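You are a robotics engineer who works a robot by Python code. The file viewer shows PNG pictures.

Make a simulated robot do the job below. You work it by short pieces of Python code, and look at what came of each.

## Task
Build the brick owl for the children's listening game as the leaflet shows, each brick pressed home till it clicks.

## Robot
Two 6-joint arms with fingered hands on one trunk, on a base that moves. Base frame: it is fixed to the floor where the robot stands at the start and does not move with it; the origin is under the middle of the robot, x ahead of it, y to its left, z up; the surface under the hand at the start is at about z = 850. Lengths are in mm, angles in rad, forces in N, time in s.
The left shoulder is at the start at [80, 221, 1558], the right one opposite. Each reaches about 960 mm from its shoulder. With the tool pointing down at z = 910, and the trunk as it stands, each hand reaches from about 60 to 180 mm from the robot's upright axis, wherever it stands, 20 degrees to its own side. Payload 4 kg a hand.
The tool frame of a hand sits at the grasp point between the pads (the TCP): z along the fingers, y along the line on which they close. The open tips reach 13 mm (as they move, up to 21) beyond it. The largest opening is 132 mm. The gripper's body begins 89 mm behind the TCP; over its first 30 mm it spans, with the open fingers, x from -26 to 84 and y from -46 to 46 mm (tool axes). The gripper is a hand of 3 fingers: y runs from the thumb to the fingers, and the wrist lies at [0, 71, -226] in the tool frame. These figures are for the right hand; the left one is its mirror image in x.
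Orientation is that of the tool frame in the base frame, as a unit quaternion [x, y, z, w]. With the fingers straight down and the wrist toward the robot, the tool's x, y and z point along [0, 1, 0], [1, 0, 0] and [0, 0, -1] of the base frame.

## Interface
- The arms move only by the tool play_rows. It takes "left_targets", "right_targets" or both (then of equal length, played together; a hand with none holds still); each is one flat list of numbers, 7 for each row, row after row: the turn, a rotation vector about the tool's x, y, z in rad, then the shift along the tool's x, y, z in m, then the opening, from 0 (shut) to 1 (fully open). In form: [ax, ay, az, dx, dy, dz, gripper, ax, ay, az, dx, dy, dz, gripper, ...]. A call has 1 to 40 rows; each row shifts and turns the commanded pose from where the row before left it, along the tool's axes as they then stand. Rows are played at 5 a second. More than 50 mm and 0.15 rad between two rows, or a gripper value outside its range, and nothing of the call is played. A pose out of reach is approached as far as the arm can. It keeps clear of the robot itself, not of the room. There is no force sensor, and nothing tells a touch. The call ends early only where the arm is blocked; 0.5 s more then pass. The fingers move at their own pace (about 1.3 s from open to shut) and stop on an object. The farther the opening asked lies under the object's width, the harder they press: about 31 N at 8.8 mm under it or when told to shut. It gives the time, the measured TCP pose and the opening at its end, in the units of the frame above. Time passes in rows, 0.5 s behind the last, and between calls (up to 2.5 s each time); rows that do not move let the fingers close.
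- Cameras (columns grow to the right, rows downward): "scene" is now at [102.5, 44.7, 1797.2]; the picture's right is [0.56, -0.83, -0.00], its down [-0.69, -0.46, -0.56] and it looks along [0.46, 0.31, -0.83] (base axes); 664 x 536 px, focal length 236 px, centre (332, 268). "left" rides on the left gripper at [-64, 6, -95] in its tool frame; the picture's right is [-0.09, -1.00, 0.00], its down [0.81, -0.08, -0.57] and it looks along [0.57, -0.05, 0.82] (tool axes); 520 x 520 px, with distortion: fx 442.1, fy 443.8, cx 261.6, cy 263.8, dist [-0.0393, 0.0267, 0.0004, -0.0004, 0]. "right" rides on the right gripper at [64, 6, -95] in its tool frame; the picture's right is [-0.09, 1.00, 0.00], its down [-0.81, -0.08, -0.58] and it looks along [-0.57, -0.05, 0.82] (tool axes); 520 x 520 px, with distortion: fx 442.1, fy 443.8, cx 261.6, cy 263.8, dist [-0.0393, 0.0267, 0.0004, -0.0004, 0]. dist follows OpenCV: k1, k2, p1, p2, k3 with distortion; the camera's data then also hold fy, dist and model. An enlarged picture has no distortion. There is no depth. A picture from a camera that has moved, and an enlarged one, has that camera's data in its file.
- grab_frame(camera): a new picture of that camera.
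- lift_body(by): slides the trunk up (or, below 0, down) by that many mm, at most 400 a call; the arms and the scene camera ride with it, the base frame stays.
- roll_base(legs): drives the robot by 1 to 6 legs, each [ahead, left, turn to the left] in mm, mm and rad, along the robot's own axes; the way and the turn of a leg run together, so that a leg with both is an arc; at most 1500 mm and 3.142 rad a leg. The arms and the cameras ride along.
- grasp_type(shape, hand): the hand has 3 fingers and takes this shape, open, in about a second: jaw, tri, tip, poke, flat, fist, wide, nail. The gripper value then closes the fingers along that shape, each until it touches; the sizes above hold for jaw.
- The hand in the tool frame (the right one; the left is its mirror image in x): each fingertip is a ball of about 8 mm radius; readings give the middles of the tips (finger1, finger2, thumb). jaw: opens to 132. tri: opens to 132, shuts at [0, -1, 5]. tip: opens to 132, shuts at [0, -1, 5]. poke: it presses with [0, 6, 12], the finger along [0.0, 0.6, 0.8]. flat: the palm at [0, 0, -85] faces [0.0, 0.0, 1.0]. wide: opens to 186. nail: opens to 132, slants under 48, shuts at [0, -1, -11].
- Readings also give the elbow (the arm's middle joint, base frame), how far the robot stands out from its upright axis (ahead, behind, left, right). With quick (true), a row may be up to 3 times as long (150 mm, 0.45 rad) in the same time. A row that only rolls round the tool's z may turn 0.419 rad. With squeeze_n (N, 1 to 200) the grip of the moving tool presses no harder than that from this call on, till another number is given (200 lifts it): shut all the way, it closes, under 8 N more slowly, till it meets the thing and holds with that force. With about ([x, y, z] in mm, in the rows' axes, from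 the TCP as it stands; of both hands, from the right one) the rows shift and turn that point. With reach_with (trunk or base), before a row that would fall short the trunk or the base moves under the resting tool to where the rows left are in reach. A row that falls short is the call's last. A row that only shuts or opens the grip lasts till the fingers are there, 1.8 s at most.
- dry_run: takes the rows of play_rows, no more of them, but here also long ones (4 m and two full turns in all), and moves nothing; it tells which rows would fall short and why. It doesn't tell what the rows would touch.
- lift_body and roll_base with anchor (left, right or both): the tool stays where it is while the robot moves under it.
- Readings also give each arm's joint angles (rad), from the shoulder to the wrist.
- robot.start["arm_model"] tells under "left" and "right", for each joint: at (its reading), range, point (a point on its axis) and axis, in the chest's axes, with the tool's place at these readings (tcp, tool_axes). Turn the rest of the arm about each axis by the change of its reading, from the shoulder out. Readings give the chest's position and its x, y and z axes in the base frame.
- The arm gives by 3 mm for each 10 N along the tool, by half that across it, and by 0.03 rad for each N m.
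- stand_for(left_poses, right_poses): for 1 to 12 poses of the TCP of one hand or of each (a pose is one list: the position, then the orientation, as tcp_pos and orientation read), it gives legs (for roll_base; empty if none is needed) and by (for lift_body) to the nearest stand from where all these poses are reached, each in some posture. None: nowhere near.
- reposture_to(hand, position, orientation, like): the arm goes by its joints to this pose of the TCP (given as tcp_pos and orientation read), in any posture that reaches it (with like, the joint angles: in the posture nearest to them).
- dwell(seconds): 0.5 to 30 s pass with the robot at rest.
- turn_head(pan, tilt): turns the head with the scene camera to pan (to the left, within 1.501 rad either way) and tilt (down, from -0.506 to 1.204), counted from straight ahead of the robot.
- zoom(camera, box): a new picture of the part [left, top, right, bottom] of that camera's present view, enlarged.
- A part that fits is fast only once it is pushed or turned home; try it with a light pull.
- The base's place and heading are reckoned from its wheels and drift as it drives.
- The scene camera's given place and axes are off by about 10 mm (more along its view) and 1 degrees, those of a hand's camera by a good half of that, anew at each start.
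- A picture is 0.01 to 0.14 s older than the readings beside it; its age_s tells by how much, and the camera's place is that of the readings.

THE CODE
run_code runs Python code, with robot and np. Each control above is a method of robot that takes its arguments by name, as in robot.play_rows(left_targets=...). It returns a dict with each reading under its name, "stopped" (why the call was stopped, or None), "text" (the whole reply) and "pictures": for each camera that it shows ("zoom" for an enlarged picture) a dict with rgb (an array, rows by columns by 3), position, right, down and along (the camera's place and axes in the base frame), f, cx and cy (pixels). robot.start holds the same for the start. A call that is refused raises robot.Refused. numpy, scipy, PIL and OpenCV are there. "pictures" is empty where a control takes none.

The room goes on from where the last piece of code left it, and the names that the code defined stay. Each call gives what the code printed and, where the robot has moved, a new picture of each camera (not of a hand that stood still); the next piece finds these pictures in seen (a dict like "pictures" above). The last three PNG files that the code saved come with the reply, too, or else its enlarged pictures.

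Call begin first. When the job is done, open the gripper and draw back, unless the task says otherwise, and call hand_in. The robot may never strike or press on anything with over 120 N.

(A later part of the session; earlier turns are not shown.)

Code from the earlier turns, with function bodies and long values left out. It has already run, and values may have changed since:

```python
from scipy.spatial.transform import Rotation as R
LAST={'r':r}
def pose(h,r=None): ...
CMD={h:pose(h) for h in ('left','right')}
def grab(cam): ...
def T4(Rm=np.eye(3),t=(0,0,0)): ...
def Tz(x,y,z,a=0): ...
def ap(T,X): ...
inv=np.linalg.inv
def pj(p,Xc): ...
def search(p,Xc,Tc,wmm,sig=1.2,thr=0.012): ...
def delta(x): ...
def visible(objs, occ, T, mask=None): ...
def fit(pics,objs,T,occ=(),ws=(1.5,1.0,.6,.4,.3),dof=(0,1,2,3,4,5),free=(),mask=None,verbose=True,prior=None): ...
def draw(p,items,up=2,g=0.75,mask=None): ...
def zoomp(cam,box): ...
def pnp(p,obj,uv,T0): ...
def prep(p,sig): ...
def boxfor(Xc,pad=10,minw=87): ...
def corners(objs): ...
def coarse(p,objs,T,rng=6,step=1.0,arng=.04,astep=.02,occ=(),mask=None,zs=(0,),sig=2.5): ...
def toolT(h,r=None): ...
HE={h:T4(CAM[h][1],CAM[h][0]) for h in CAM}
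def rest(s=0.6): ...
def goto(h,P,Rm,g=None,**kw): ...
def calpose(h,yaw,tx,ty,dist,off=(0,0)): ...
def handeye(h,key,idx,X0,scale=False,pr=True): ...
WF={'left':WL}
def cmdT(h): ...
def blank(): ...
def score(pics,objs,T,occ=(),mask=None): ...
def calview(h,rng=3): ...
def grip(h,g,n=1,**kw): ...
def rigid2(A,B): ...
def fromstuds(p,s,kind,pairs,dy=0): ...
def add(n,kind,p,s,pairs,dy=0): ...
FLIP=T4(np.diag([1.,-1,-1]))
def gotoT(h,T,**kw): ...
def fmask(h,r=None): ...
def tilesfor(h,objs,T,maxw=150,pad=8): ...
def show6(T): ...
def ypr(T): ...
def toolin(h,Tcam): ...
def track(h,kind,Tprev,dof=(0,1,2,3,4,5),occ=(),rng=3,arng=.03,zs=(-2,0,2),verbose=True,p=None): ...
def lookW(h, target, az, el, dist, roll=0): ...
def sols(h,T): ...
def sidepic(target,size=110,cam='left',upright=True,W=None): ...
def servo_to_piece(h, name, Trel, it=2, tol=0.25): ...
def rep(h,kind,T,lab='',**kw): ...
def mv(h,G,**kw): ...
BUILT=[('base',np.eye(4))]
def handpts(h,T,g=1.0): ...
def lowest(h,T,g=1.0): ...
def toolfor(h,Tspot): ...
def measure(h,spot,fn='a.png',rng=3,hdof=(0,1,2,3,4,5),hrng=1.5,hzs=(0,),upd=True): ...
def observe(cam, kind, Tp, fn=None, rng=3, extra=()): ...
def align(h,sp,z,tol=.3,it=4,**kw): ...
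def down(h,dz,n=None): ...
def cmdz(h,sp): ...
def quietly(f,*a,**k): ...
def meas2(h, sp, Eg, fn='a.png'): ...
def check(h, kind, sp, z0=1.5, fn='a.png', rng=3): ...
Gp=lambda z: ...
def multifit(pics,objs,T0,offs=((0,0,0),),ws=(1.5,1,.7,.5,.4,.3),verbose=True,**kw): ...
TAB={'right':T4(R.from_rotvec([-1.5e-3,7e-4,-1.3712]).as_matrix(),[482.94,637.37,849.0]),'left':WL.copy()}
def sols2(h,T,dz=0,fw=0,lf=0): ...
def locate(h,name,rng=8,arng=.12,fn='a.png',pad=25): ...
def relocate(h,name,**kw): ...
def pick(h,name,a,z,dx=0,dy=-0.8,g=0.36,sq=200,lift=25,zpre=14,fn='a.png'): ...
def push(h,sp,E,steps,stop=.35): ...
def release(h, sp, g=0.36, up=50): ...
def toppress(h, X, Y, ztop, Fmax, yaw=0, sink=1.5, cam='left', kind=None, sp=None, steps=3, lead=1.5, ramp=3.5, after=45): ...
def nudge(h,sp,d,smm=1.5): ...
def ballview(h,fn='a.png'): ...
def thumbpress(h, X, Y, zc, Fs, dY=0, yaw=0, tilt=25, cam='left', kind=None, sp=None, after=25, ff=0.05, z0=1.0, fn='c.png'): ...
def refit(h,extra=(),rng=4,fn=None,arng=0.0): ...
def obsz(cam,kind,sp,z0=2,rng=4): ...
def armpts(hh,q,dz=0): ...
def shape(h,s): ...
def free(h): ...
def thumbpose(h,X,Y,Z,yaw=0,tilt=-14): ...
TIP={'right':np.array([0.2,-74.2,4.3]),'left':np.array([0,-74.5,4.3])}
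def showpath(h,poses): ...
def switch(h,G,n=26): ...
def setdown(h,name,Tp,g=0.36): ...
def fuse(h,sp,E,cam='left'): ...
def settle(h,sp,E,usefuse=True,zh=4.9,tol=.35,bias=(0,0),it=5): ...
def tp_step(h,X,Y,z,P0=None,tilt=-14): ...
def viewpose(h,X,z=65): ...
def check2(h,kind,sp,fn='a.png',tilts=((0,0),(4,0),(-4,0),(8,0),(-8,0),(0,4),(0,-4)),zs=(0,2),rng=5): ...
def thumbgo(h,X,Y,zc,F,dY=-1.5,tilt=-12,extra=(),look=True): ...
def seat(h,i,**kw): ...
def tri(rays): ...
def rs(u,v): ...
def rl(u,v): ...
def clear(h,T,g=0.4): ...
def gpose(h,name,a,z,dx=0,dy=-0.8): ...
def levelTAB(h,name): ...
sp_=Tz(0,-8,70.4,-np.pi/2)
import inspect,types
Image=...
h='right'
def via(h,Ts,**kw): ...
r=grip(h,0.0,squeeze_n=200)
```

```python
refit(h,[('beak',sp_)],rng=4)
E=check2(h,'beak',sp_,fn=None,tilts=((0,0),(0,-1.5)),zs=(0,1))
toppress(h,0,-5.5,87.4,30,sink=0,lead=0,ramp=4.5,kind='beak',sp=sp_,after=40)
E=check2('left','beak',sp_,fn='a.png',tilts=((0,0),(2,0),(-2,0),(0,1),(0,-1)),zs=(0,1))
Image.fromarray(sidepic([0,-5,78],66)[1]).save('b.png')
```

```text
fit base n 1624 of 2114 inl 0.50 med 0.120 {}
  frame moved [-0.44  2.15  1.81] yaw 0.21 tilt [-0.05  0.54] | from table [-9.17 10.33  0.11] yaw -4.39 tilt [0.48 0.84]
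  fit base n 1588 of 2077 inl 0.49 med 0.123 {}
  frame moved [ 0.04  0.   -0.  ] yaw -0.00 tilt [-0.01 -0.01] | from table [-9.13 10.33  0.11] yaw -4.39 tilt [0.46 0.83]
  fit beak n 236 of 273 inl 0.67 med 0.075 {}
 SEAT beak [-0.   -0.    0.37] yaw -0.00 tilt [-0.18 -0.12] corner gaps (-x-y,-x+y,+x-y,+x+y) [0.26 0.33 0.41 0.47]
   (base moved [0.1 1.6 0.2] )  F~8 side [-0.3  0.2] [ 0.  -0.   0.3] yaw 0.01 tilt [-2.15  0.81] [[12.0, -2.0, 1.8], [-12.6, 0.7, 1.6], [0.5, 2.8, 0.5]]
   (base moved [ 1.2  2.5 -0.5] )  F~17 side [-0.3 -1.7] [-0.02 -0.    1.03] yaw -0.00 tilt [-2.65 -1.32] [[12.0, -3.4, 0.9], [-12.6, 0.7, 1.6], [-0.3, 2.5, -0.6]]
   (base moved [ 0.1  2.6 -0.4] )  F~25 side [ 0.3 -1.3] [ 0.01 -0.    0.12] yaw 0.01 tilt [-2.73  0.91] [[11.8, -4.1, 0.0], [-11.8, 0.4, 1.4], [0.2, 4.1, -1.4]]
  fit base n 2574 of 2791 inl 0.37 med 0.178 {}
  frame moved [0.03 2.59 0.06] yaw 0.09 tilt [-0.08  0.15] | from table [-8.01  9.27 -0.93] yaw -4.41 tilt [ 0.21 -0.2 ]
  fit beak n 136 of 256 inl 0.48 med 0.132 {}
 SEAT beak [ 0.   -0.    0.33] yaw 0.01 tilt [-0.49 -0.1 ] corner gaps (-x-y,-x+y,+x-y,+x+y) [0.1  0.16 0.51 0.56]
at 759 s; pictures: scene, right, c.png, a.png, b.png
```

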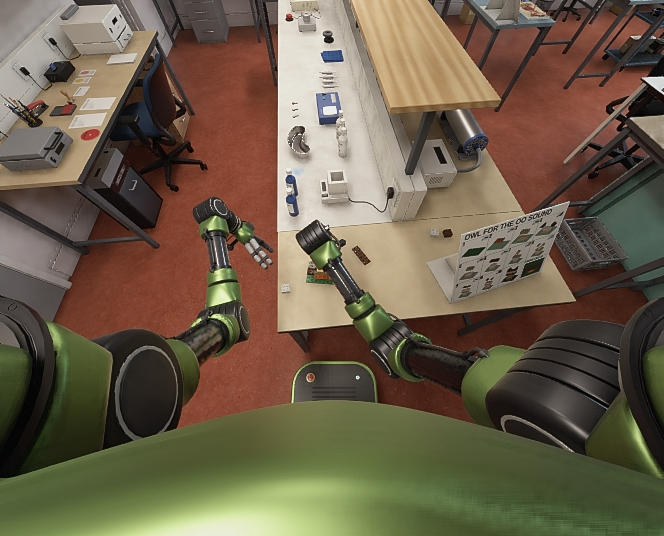

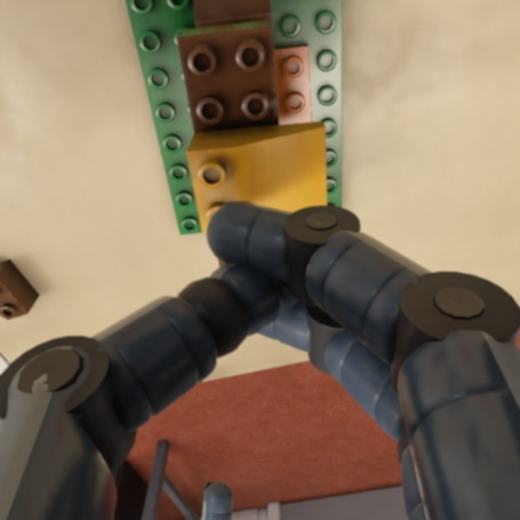

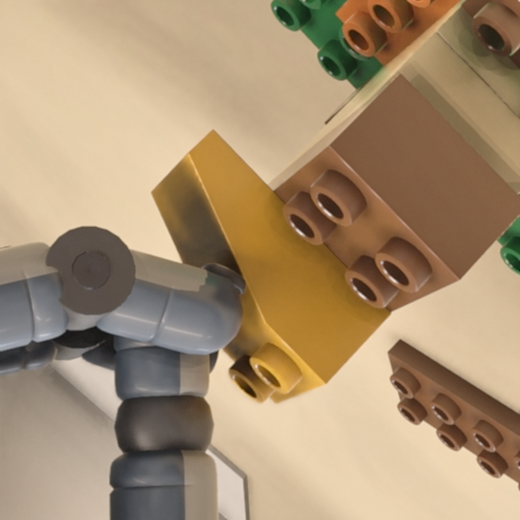

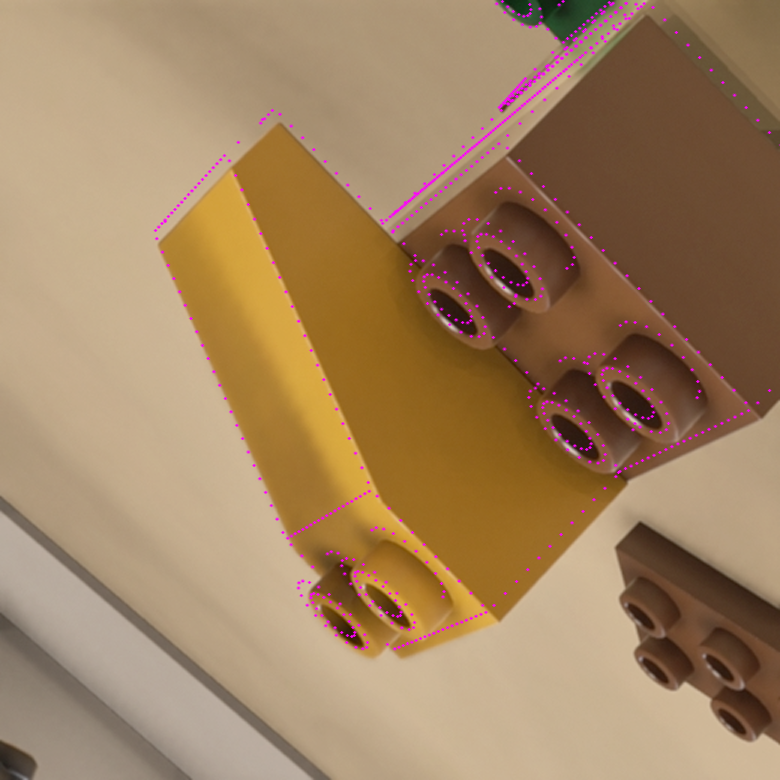

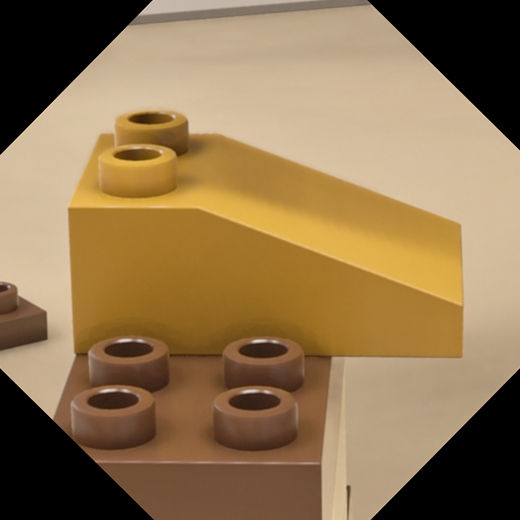

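```python
print([(k,ypr(t)) for k,t in BUILT])
ims=[sidepic([0,0,z],60)[1] for z in (55,25)]
Image.fromarray(np.hstack(ims)).save('a.png')
Image.fromarray(sidepic([0,0,45],130)[1]).save('b.png')
```

```text
[('base', '[0. 0. 0.] yaw 0.00 tilt [0. 0.]'), ('orange', '[ 0.  -8.   6.4] yaw 0.00 tilt [0. 0.]'), ('tan', '[ 0.   0.  12.8] yaw 0.00 tilt [0. 0.]'), ('slope', '[-48.    0.    6.4] yaw 180.00 tilt [0. 0.]'), ('slope', '[48.   0.   6.4] yaw 0.00 tilt [0. 0.]'), ('tan', '[ 0.  0. 32.] yaw 0.00 tilt [0. 0.]'), ('b26', '[ 0.   0.  51.2] yaw 180.00 tilt [0. 0.]')]
at 759 s; pictures: a.png, b.png
```

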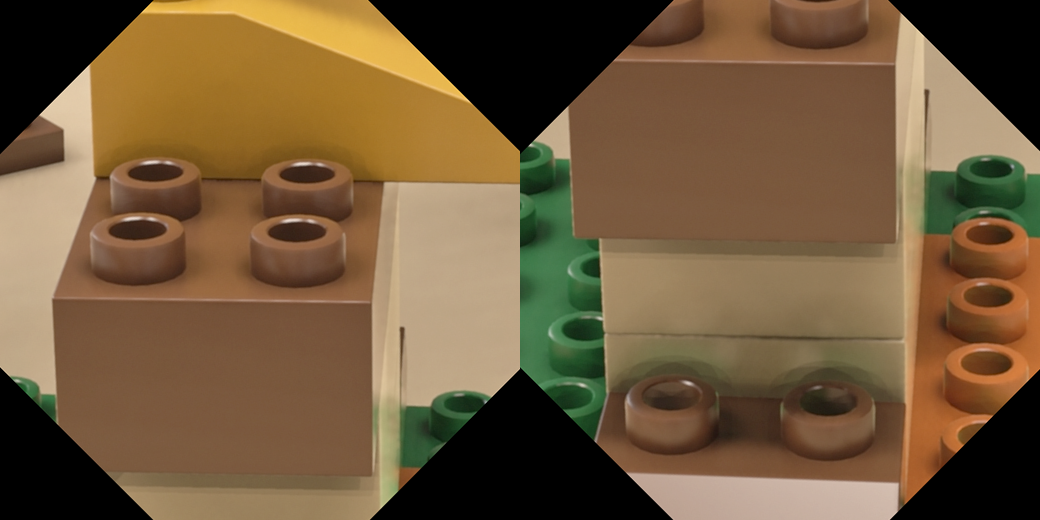

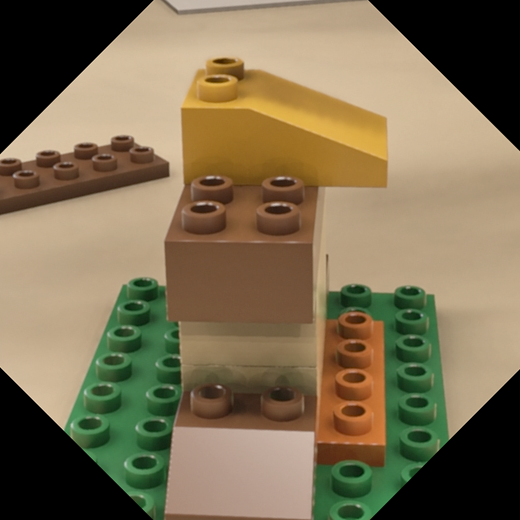

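```python
ALL=BUILT+[('beak',sp_)]
def eachfit(cam,items,idx,dof=(1,2,3),baseidx=(0,3,4),fn=None,rng=3):
    m=fmask(cam); T0=inv(cmdT(cam)@HE[cam])@WF[cam]
    ref=[items[i] for i in baseidx]; oth=[it for i,it in enumerate(items) if i not in baseidx]
    pics=tilesfor(cam,ref,T0,maxw=150)
    Tb=fit(pics,ref,T0,occ=[(k,T0@t) for k,t in oth],mask=m,ws=(1.5,1,.7,.5,.4,.3))
    print('ref moved',ypr(inv(T0)@Tb)); out={}
    for i in idx:
        k,t=items[i]; occ=[(kk,Tb@tt) for j,(kk,tt) in enumerate(items) if j!=i]
        p=zoomp(cam,boxfor(ap(Tb@t,corners(k)),10,minw=80))
        C=T4(t=t[:3,3]); loc=[(k,inv(C)@t)]
        T=multifit([p],loc,Tb@C,offs=((0,0,0),(0,1,0),(0,-1,0),(0,0,.7)),dof=dof,occ=occ,mask=m,ws=(1.2,.8,.6,.4,.3))
        E=inv(C)@inv(Tb)@T; out[i]=E; print(i,k,ypr(E))
    if fn:
        big=zoomp(cam,boxfor(ap(Tb,corners(items)),6))
        Image.fromarray(draw(big,[([(k,T4(t=t[:3,3])@out[i]@inv(T4(t=t[:3,3]))@t if i in out else t) for i,(k,t) in enumerate(items)],Tb)],mask=m,up=2)).save(fn)
    return out
o=eachfit('left',ALL,(1,2,5,6,7),fn='a.png')
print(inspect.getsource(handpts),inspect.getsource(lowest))
for az in (90,110,130):
  for el in (15,25):
    for roll in (0,45,90,135,180,-135,-90,-45):
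        G=lookW('right',[0,-16,40],az,el,200,roll); s=sols('right',G)
        if s: print(az,el,roll,(inv(WF[h])@G)[:3,3].round(),s,np.round(lowest('right',G,.36)))
```

```text
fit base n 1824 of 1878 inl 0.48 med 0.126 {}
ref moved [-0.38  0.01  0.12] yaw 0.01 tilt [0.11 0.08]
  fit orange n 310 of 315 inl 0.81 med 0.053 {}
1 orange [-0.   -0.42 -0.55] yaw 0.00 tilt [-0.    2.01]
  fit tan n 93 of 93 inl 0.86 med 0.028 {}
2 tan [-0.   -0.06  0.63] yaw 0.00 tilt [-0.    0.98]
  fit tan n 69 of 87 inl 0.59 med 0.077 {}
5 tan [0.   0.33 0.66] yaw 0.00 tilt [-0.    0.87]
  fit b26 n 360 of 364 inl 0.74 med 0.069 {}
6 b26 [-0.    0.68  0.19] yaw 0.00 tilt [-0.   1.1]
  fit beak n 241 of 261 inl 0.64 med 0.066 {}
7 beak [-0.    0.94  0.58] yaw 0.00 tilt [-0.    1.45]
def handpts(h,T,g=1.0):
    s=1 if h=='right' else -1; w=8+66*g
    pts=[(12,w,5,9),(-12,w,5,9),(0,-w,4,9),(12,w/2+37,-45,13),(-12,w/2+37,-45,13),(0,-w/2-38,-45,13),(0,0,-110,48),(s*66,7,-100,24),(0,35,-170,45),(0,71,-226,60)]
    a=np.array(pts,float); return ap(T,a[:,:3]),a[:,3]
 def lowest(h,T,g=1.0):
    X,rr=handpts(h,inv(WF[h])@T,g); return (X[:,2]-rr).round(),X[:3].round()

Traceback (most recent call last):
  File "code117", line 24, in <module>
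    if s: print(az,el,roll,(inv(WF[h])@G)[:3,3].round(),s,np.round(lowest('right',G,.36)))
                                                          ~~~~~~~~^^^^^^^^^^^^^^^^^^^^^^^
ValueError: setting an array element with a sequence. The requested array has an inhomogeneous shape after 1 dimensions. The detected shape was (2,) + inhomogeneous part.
at 759 s; pictures: a.png
```

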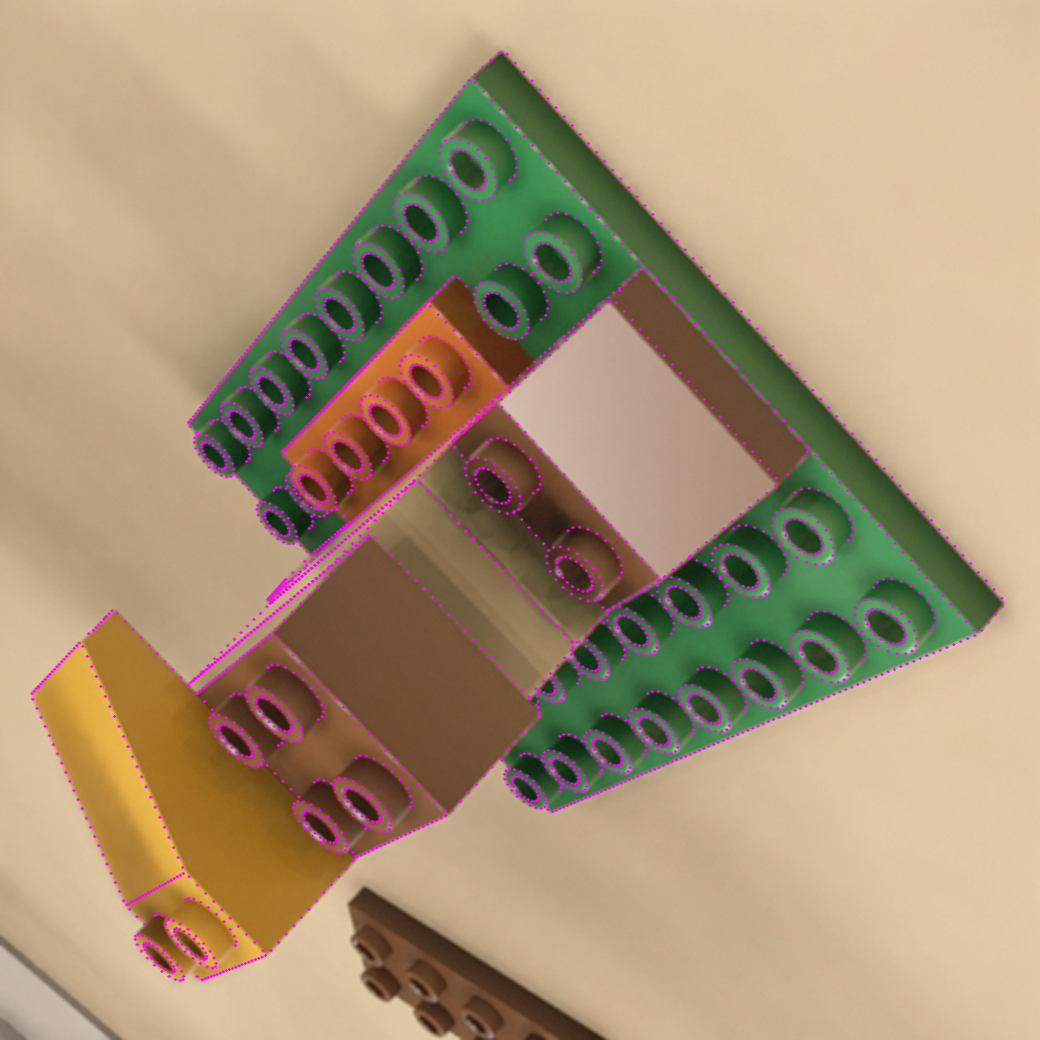

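```python
for yaw in (-90,90,180):
    for z in (85,130):
        G=WF[h]@Tz(0,0,z,np.radians(yaw))@FLIP
        print(yaw,z,[(dz,sols2(h,G,dz)) for dz in (0,60,120)])
for hh in ('left','right'):
  for X in (-32,32):
    G=WF[hh]@Tz(X,0,95,np.pi)@FLIP
    print(hh,X,[(dz,fw,sols2(hh,G,dz,fw)) for dz in (0,60,120,180) for fw in (0,60) if sols2(hh,G,dz,fw)])
print(LAST['r']['trunk travel left (down, up)'])
print([j['range'] for j in robot.start['arm_model']['right']['joints']] if 'joints' in robot.start['arm_model']['right'] else robot.start['arm_model']['right'])
```

```text
-90 85 [(0, []), (60, [([-0.63, 0.6, 0.0, 0.76, -0.51, -1.83, -0.87], 0.18)]), (120, [])]
-90 130 [(0, []), (60, [([-0.63, 0.55, 0.0, 0.97, -0.54, -1.97, -0.96], 0.04)]), (120, [([-0.63, 0.63, 0.0, 0.66, -0.5, -1.76, -0.84], 0.24)])]
90 85 [(0, [([-0.41, 0.29, 0.0, 1.42, 0.63, -1.38, 2.05], 0.63)]), (60, [([-0.41, 0.3, 0.0, 1.23, 0.66, -1.23, 1.94], 0.77)]), (120, [([-0.41, 0.35, 0.0, 0.97, 0.71, -1.07, 1.8], 0.93)])]
90 130 [(0, [([-0.41, 0.3, 0.0, 1.53, 0.62, -1.48, 2.12], 0.53)]), (60, [([-0.41, 0.29, 0.0, 1.37, 0.63, -1.34, 2.02], 0.66)]), (120, [([-0.41, 0.31, 0.0, 1.17, 0.67, -1.2, 1.91], 0.81)])]
180 85 [(0, []), (60, [([-0.46, 0.69, 0.0, 0.59, 0.37, -1.89, 0.55], 0.12)]), (120, [])]
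180 130 [(0, []), (60, []), (120, [([-0.46, 0.75, 0.0, 0.42, 0.36, -1.79, 0.51], 0.21)])]
left -32 [(120, 0, [([-0.28, 0.55, 0.0, 0.68, 0.14, -1.92, 0.2], 0.08)]), (180, 60, [([-0.31, 0.43, 0.0, 0.69, 0.15, -1.81, 0.22], 0.2)])]
left 32 [(120, 0, [([-0.39, 0.66, 0.0, 0.49, 0.21, -1.82, 0.3], 0.19)]), (120, 60, [([-0.44, 0.39, 0.0, 0.95, 0.25, -2.0, 0.39], 0.01)]), (180, 60, [([-0.44, 0.54, 0.0, 0.5, 0.23, -1.71, 0.31], 0.3)])]
right -32 [(60, 0, [([-0.5, 0.79, 0.0, 0.43, 0.39, -1.82, 0.57], 0.19)]), (60, 60, [([-0.56, 0.5, 0.0, 0.94, 0.45, -2.01, 0.71], 0.0)]), (120, 60, [([-0.56, 0.62, 0.0, 0.56, 0.42, -1.76, 0.59], 0.25)])]
right 32 [(120, 60, [([-0.46, 0.44, 0.0, 0.86, 0.37, -1.91, 0.55], 0.09)])]
[-751.0, 89.0]
{'at': [0.0, 0.67649, 0.0, 0.65136, 0.0, -2.02353, 0.0], 'range': [[-1.8675, 1.8675], [-1.15192, 2.16421], [0.0, 0.0], [0.03491, 2.56563], [-2.86234, 2.86234], [-2.00713, 2.00713], [-3.00197, 3.00197]], 'point': [[74.0, -220.9, 104.0], [74.4, -220.9, 0.4], [145.2, -220.9, -87.1], [339.7, -220.9, -267.3], [437.0, -220.8, -330.1], [663.0, -220.8, -385.3], [618.3, -220.8, -439.2]], 'axis': [[0.0036, 0.0, -1.0], [0.0, -1.0, 0.0], [0.0, 0.0, 0.0], [0.0, -1.0, 0.0], [0.9715, 0.0, -0.2372], [0.0, -1.0, 0.0], [-0.6382, 0.0, -0.7698]], 'slides': [False, False, False, False, False, False, False], 'tcp': [593.6, -220.8, -611.3], 'tool_axes': [[0.0, 1.0, 0.0], [1.0, 0.0, 0.0059], [0.0059, 0.0, -1.0]]}
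at 759 s; pictures: none, as the robot has not moved
```

```python
import time
def tp(h,x,y,z,yaw): return TAB[h]@Tz(x,y,z,np.radians(yaw))@FLIP
def to_plus(zup=170):
    h='right'; via(h,[tp(h,140,-30,zup-10,-4),tp(h,190,-50,95,-30),tp(h,200,-60,90,-82)]); switch(h,tp(h,200,-60,90,90)); via(h,[tp(h,200,-60,zup,90)])
def to_minus(zup=170):
    h='right'; via(h,[tp(h,200,-60,zup,90),tp(h,200,-60,90,90)]); switch(h,tp(h,200,-60,90,-82)); via(h,[tp(h,190,-50,95,-30),tp(h,140,-30,zup-10,-4)])
grip(h,0.36); mv(h,T4(t=(0,0,25))@cmdT(h),smm=12)
to_plus()
ims=[]
for s in ('tri','tip'):
    shape(h,s)
    for g in (0.5,0.36,0.24):
        r=grip(h,g); print(s,g,r['right_gripper_width'],r['right_fingertips'])
    ims.append(grab('right')['rgb'])
shape(h,'jaw'); grip(h,.36)
Image.fromarray(np.hstack(ims)).save('a.png'); print(LAST['r']['left_joint angles'])
```

```text
right t 764.7 pos [459.7 427.4 940.2] dpos [-3.9 -2.   2.5] drot [-0.004 -0.004  0.003] w 47.3 q [-0.344, 0.005, 0.0, 1.803, -0.728, -1.885, -1.566] 
right t 770.7 pos [459.9 427.8 940.6] dpos [-3.7 -1.6  2.9] drot [-0.003  0.003 -0.001] w 47.4 q [0.031, -0.024, 0.0, 1.84, 0.712, -1.773, 1.712] 
right t 771.9 pos [ 461.8  429.2 1022.4] dpos [-1.8 -0.3  4.7] drot [-0.001  0.001  0.001] w 47.4 q [0.03, 0.026, 0.0, 2.025, 0.761, -1.946, 1.876] 
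tri None 132.1 [[12.2, 73.4, 6.0], [-11.9, 73.0, 5.3], [-0.3, -73.9, 4.9]]
tri 0.5 65.0 [[12.5, 41.0, 5.5], [-12.0, 41.2, 6.2], [-0.1, -41.0, 3.6]]
tri 0.36 47.3 [[11.5, 31.1, 5.4], [-11.3, 31.7, 4.9], [-0.1, -32.7, 4.3]]
tri 0.24 30.4 [[12.0, 23.1, 5.4], [-12.1, 22.8, 4.9], [0.4, -23.2, 3.9]]
tip None 131.9 [[11.6, 72.4, 5.8], [-12.3, 73.0, 5.5], [0.2, -74.3, 5.2]]
tip 0.5 65.4 [[11.4, 40.8, 5.5], [-12.2, 40.6, 5.0], [0.0, -42.5, 4.3]]
tip 0.36 46.3 [[11.6, 31.5, 5.8], [-12.0, 31.1, 5.3], [0.2, -32.7, 3.6]]
tip 0.24 28.2 [[11.2, 20.6, 4.6], [-11.9, 21.0, 5.3], [0.4, -21.7, 4.3]]
jaw None 132.1 [[12.0, 73.4, 5.7], [-12.7, 73.3, 5.9], [0.1, -74.8, 5.1]]
[0.288, 0.346, 0.0, 1.415, 0.421, -1.689, -2.794]
at 785 s; pictures: scene, right, a.png
```

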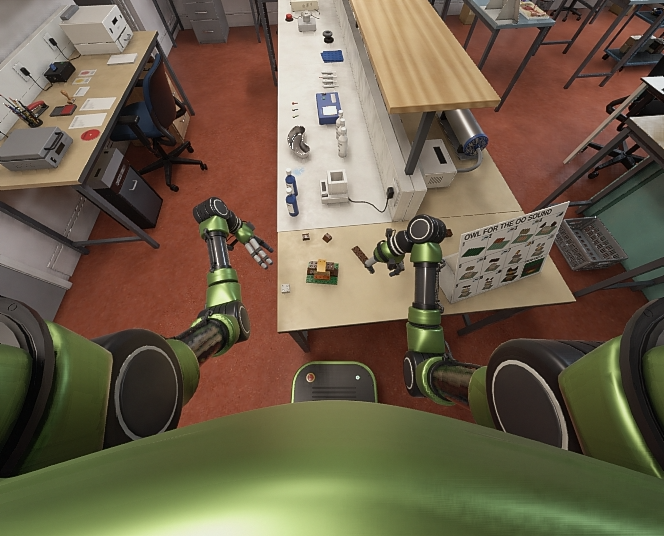

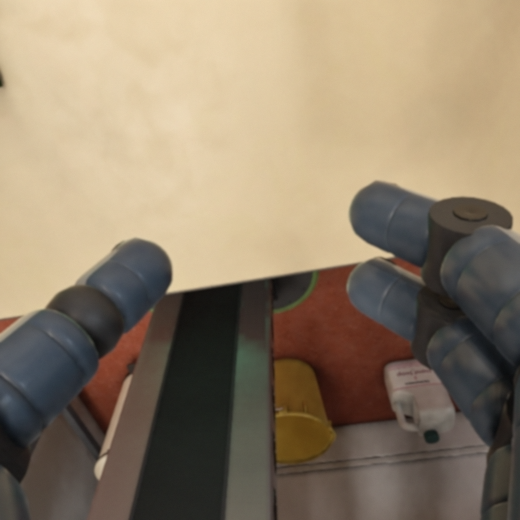

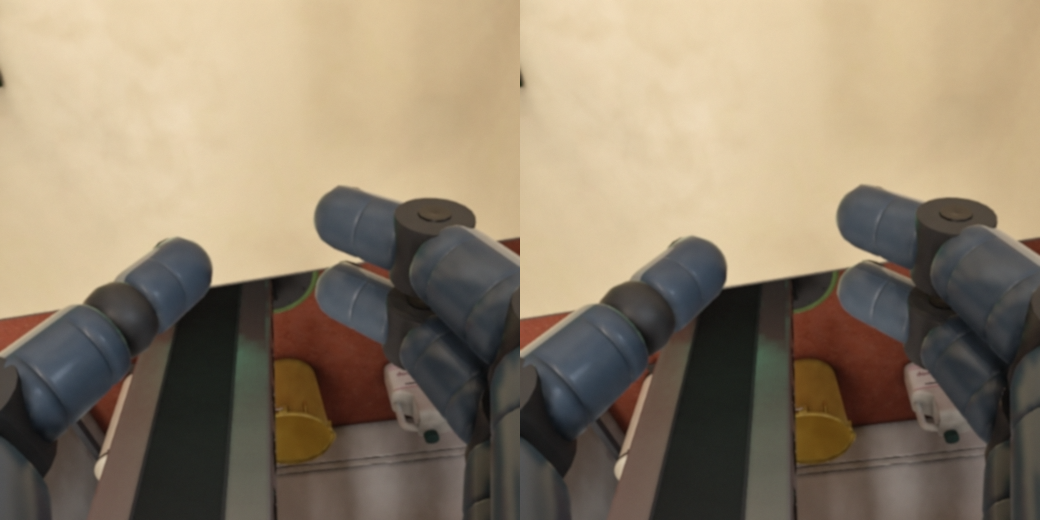

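```python
Gs=lambda z,X=0,Y=0,t=0: WF[h]@Tz(X,Y,z,np.pi/2)@FLIP@T4(R.from_rotvec([np.radians(t),0,0]).as_matrix())
grip(h,.47)
via(h,[Gs(170),Gs(125)]); rest(.5)
refit(h,[('beak',sp_)],rng=6,arng=.015)
mv(h,Gs(95,0,-2),smm=6); r=rest(.5); refit(h,[('beak',sp_)],rng=3)
print(ap(inv(WF[h])@cmdT(h),np.array(r['right_fingertips'])).round(1))
o=eachfit(h,ALL,(2,5,6,7),fn='a.png')
Image.fromarray(sidepic([-30,0,75],70)[1]).save('b.png')
```

```text
right t 788.2 pos [488.5 649.5 975.9] dpos [-4.6  1.8  3.5] drot [-0.005  0.003  0.005] w 61.7 q [-0.419, 0.286, 0.0, 1.552, 0.611, -1.487, 2.133] 
  fit base n 1917 of 2168 inl 0.46 med 0.132 {}
  frame moved [0.24 2.47 0.36] yaw -0.15 tilt [-0.15  0.01] | from table [-8.69 12.78  0.43] yaw -4.54 tilt [0.31 0.86]
  fit base n 1864 of 2058 inl 0.47 med 0.128 {}
  frame moved [-0.43 -0.28 -0.89] yaw 0.33 tilt [-0.07 -0.2 ] | from table [-9.15 12.52 -0.46] yaw -4.20 tilt [0.23 0.67]
[[ 39.3  10.2  89.9]
 [ 39.1 -13.5  90.1]
 [-39.5  -1.3  91.7]]
  fit base n 1350 of 1249 inl 0.67 med 0.073 {}
ref moved [-0.04  0.25 -0.05] yaw -0.02 tilt [-0.02 -0.92]
  fit tan n 97 of 110 inl 0.97 med 0.022 {}
2 tan [0.   0.01 0.18] yaw -0.00 tilt [-0.    1.41]
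  fit tan n 96 of 110 inl 0.91 med 0.038 {}
5 tan [-0.    0.65  0.26] yaw -0.00 tilt [-0.    0.02]
  fit b26 n 455 of 507 inl 0.65 med 0.085 {}
6 b26 [ 0.    0.45 -0.17] yaw -0.00 tilt [0.   1.07]
  fit beak n 248 of 279 inl 0.79 med 0.052 {}
7 beak [-0.    0.87  0.41] yaw -0.00 tilt [-0.   1.2]
at 791 s; pictures: scene, right, a.png, b.png
```

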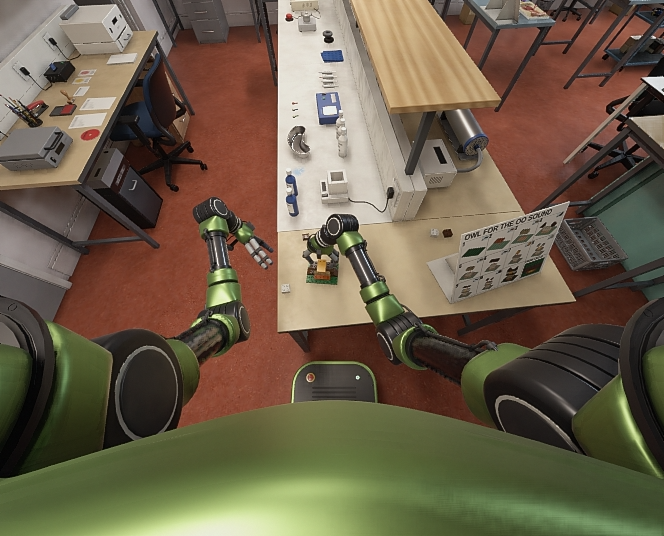

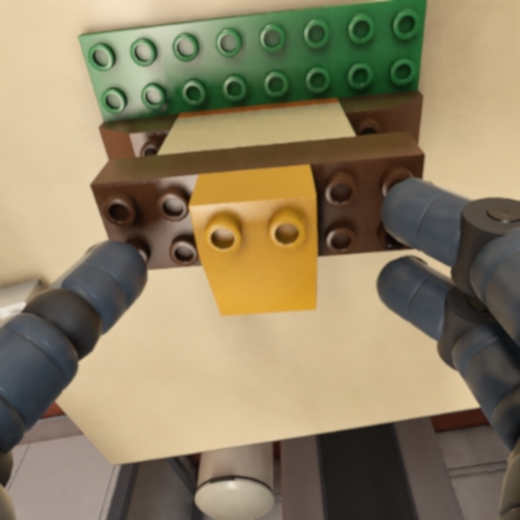

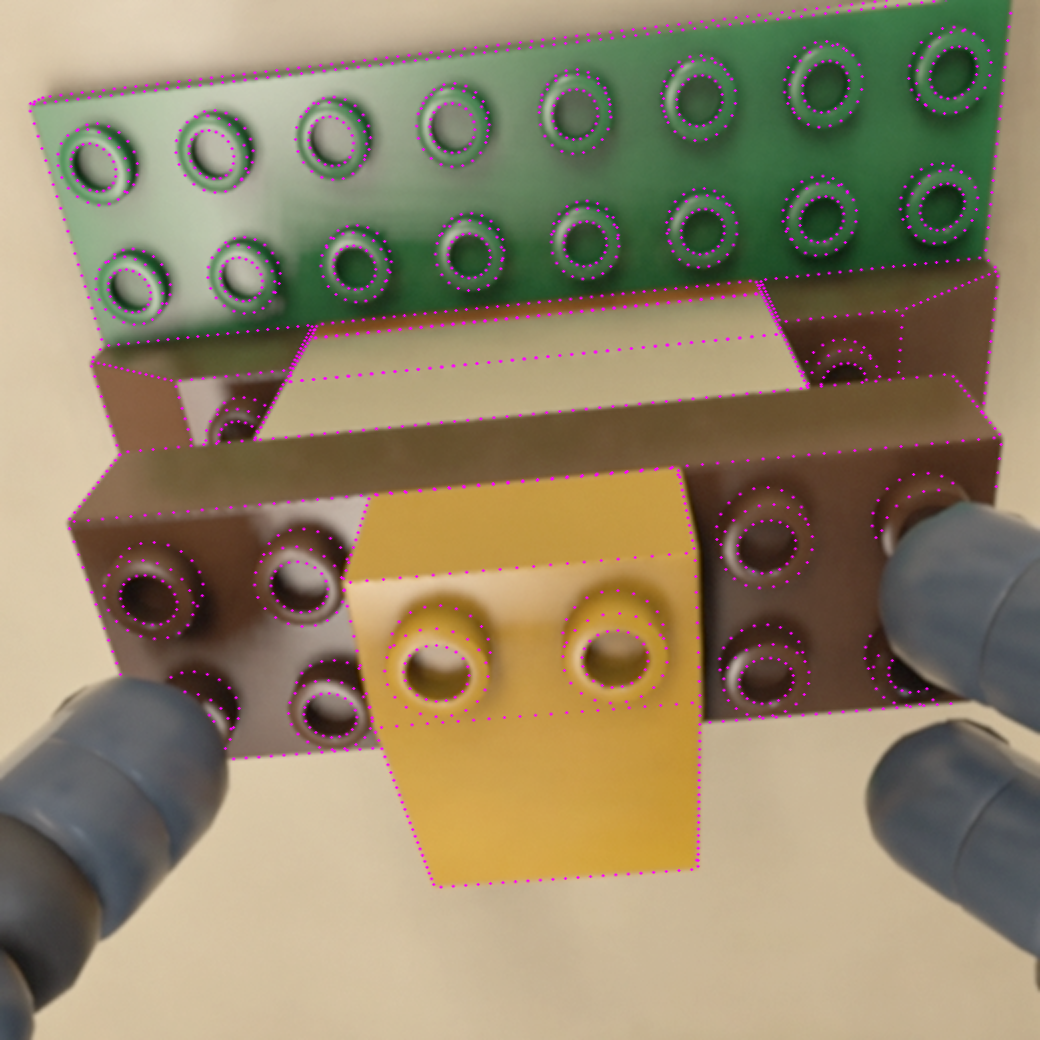

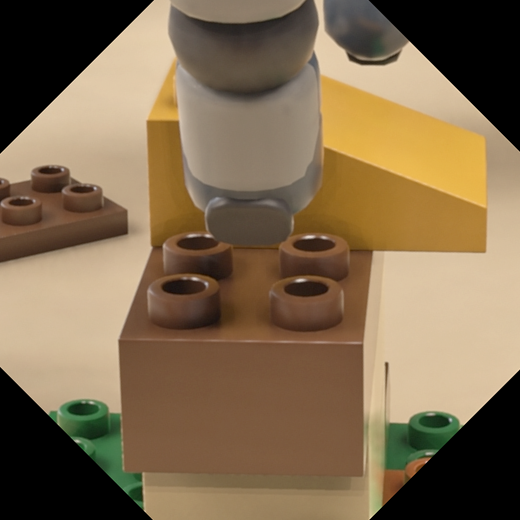

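```python
def stepz(h,G,P0=None,lab=''):
    mv(h,G,smm=2); r=rest(.5); d=np.array(r[h+'_tcp_pos'])-CMD[h][0]
    if P0 is None: return d
    d=d-P0; e=R.from_matrix(CMD[h][1].T@pose(h)[1]).as_rotvec(); F=d[2]/.3
    print('  %s F~%.0f'%(lab,F),'side',(WF[h][:3,:3].T@d)[:2].round(1),'rot',e.round(3),r[h+'_fingertips']); return F
P0=stepz(h,Gs(91,0,-2,-1.2))
for dz in (3,7,11):
    F=stepz(h,Gs(88.1-dz,0,-2,-1.2),P0,str(dz))
o=eachfit('left',ALL,(2,6,7))
Image.fromarray(sidepic([-30,0,60],100)[1]).save('b.png')
```

```text
3 F~13 side [1.2 0.4] rot [ 0.01   0.002 -0.004] [[11.8, 38.7, 5.9], [-11.8, 39.3, 4.7], [-0.1, -39.2, 3.7]]
  7 F~25 side [1.1 0.1] rot [ 0.004 -0.    -0.004] [[12.1, 39.0, 5.0], [-11.8, 39.3, 4.7], [-0.1, -40.6, 4.0]]
  11 F~39 side [-0.2  1.1] rot [ 0.008  0.004 -0.006] [[12.1, 39.0, 5.0], [-11.8, 39.3, 4.7], [-0.1, -40.6, 4.0]]
  fit base n 1776 of 1845 inl 0.51 med 0.117 {}
ref moved [-1.04  1.08 -0.34] yaw 0.00 tilt [-0.07  0.21]
  fit tan n 125 of 134 inl 0.76 med 0.047 {}
2 tan [ 0.   -0.05  0.4 ] yaw 0.00 tilt [ 0.  -0.1]
  fit b26 n 302 of 362 inl 0.75 med 0.066 {}
6 b26 [ 0.    0.27 -0.03] yaw 0.00 tilt [-0.    0.28]
  fit beak n 136 of 259 inl 0.74 med 0.057 {}
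7 beak [0.   0.42 0.05] yaw 0.00 tilt [0.   0.39]
at 797 s; pictures: scene, right, b.png
```

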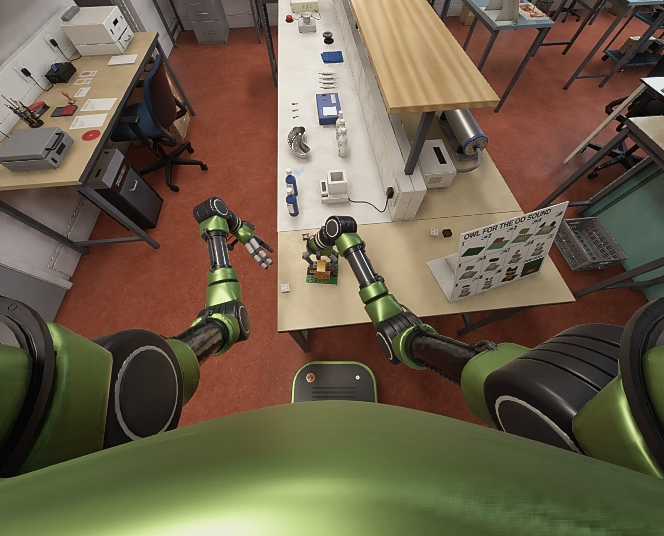

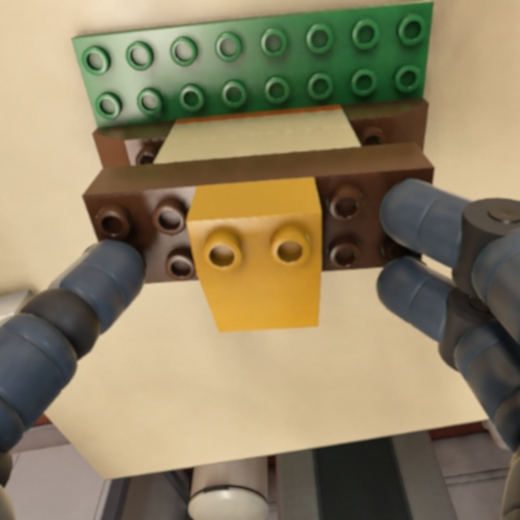

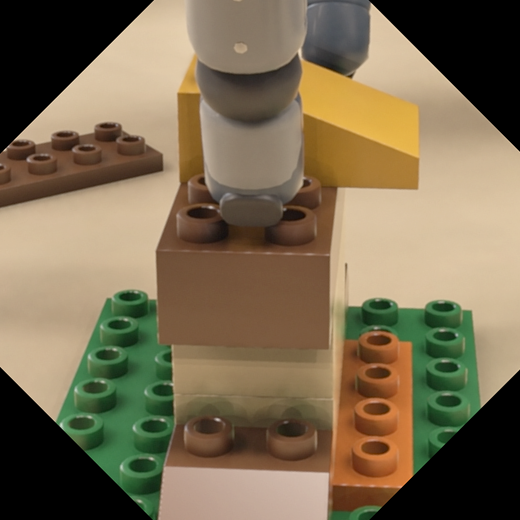

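```python
F=stepz(h,Gs(88.1-15.5,0,-2.7,-1.2),P0,'15.5')
o=eachfit('left',ALL,(2,6,7))
mv(h,Gs(91,0,-2,-1.2),smm=3); mv(h,Gs(120,0,0),smm=8); rest(.5)
refit('left',[('beak',sp_)],rng=3); o=eachfit('left',ALL,(1,2,5,6,7))
refit(h,[('beak',sp_)],rng=3); o=eachfit(h,ALL,(2,5,6,7))
E=check2(h,'beak',sp_,fn=None,tilts=((0,0),),zs=(0,1))
E=check2('left','beak',sp_,fn='a.png',tilts=((0,0),),zs=(0,1))
Image.fromarray(sidepic([0,-5,78],66)[1]).save('b.png')
```

```text
15.5 F~54 side [-0.6  1.6] rot [ 0.008  0.004 -0.006] [[12.1, 39.0, 5.0], [-11.8, 39.3, 4.7], [-0.1, -40.6, 4.0]]
  fit base n 1367 of 1870 inl 0.31 med 0.232 {}
ref moved [-1.48 -0.18 -0.29] yaw 0.05 tilt [-0.01  0.09]
  fit tan n 43 of 53 inl 0.70 med 0.063 {}
2 tan [ 0.    1.79 -0.2 ] yaw 0.00 tilt [-0.    1.03]
  fit b26 n 263 of 330 inl 0.69 med 0.057 {}
6 b26 [ 0.    2.08 -0.55] yaw 0.00 tilt [-0.   -0.03]
  fit beak n 132 of 249 inl 0.77 med 0.057 {}
7 beak [-0.    2.05 -0.5 ] yaw 0.00 tilt [-0.    0.26]
  fit base n 2659 of 2787 inl 0.39 med 0.165 {}
  frame moved [ 5.8  -0.21 -0.03] yaw 0.34 tilt [0.   0.22] | from table [-2.24  8.61 -0.99] yaw -4.08 tilt [0.23 0.02]
  fit base n 1838 of 1878 inl 0.45 med 0.135 {}
ref moved [-0.4  -0.01  0.13] yaw -0.04 tilt [ 0.1  -0.15]
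  fit orange n 276 of 277 inl 0.78 med 0.055 {}
1 orange [ 0.   -0.3  -0.33] yaw -0.00 tilt [0.   1.29]
  fit tan n 87 of 93 inl 0.67 med 0.048 {}
2 tan [-0.   -0.16  0.37] yaw -0.00 tilt [ 0.   -1.76]
  fit tan n 92 of 95 inl 0.79 med 0.039 {}
5 tan [ 0.    0.39 -0.03] yaw -0.00 tilt [-0.   -1.04]
  fit b26 n 351 of 363 inl 0.73 med 0.058 {}
6 b26 [ 0.    0.06 -0.13] yaw -0.00 tilt [0.   0.13]
  fit beak n 174 of 254 inl 0.70 med 0.056 {}
7 beak [-0.    0.1  -0.03] yaw -0.00 tilt [0.   0.16]
  fit base n 1451 of 2143 inl 0.40 med 0.177 {}
  frame moved [ 3.63  0.19 -0.15] yaw -0.12 tilt [-0.15 -1.04] | from table [-5.52 12.44 -0.62] yaw -4.32 tilt [ 0.01 -0.36]
  fit base n 839 of 1253 inl 0.53 med 0.112 {}
ref moved [ 0.1   0.04 -0.19] yaw 0.25 tilt [-0.27 -0.88]
  fit tan n 9 of 18 inl 1.00 med 0.027 {}
2 tan [-0.   -2.46 -4.52] yaw -0.00 tilt [-0.  1.]
  fit tan n 50 of 60 inl 1.00 med 0.031 {}
5 tan [ 0.   -2.12 -6.89] yaw -0.00 tilt [0.   1.03]
  fit b26 n 385 of 582 inl 0.46 med 0.134 {}
6 b26 [ 0.    0.53 -0.12] yaw -0.00 tilt [-0.    1.41]
  fit beak n 132 of 277 inl 0.74 med 0.051 {}
7 beak [-0.    1.47  1.14] yaw -0.00 tilt [0.   1.05]
  fit base n 1926 of 2131 inl 0.52 med 0.113 {}
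  frame moved [ 1.79 -0.06  0.16] yaw 0.13 tilt [-0.06  0.22] | from table [-3.74 12.25 -0.46] yaw -4.19 tilt [-0.04 -0.14]
  fit beak n 254 of 277 inl 0.76 med 0.053 {}
 SEAT beak [0.   0.   0.33] yaw -0.00 tilt [-0.12 -0.17] corner gaps (-x-y,-x+y,+x-y,+x+y) [0.24 0.33 0.34 0.43]
  fit base n 2675 of 2795 inl 0.39 med 0.162 {}
  frame moved [-0.07  0.02  0.01] yaw -0.02 tilt [ 0.04 -0.05] | from table [-2.31  8.63 -0.98] yaw -4.09 tilt [ 0.27 -0.03]
  fit beak n 182 of 255 inl 0.79 med 0.061 {}
 SEAT beak [-0.    0.    0.19] yaw -0.00 tilt [ 0.06 -0.55] corner gaps (-x-y,-x+y,+x-y,+x+y) [0.06 0.36 0.01 0.32]
at 802 s; pictures: scene, right, a.png, b.png
```

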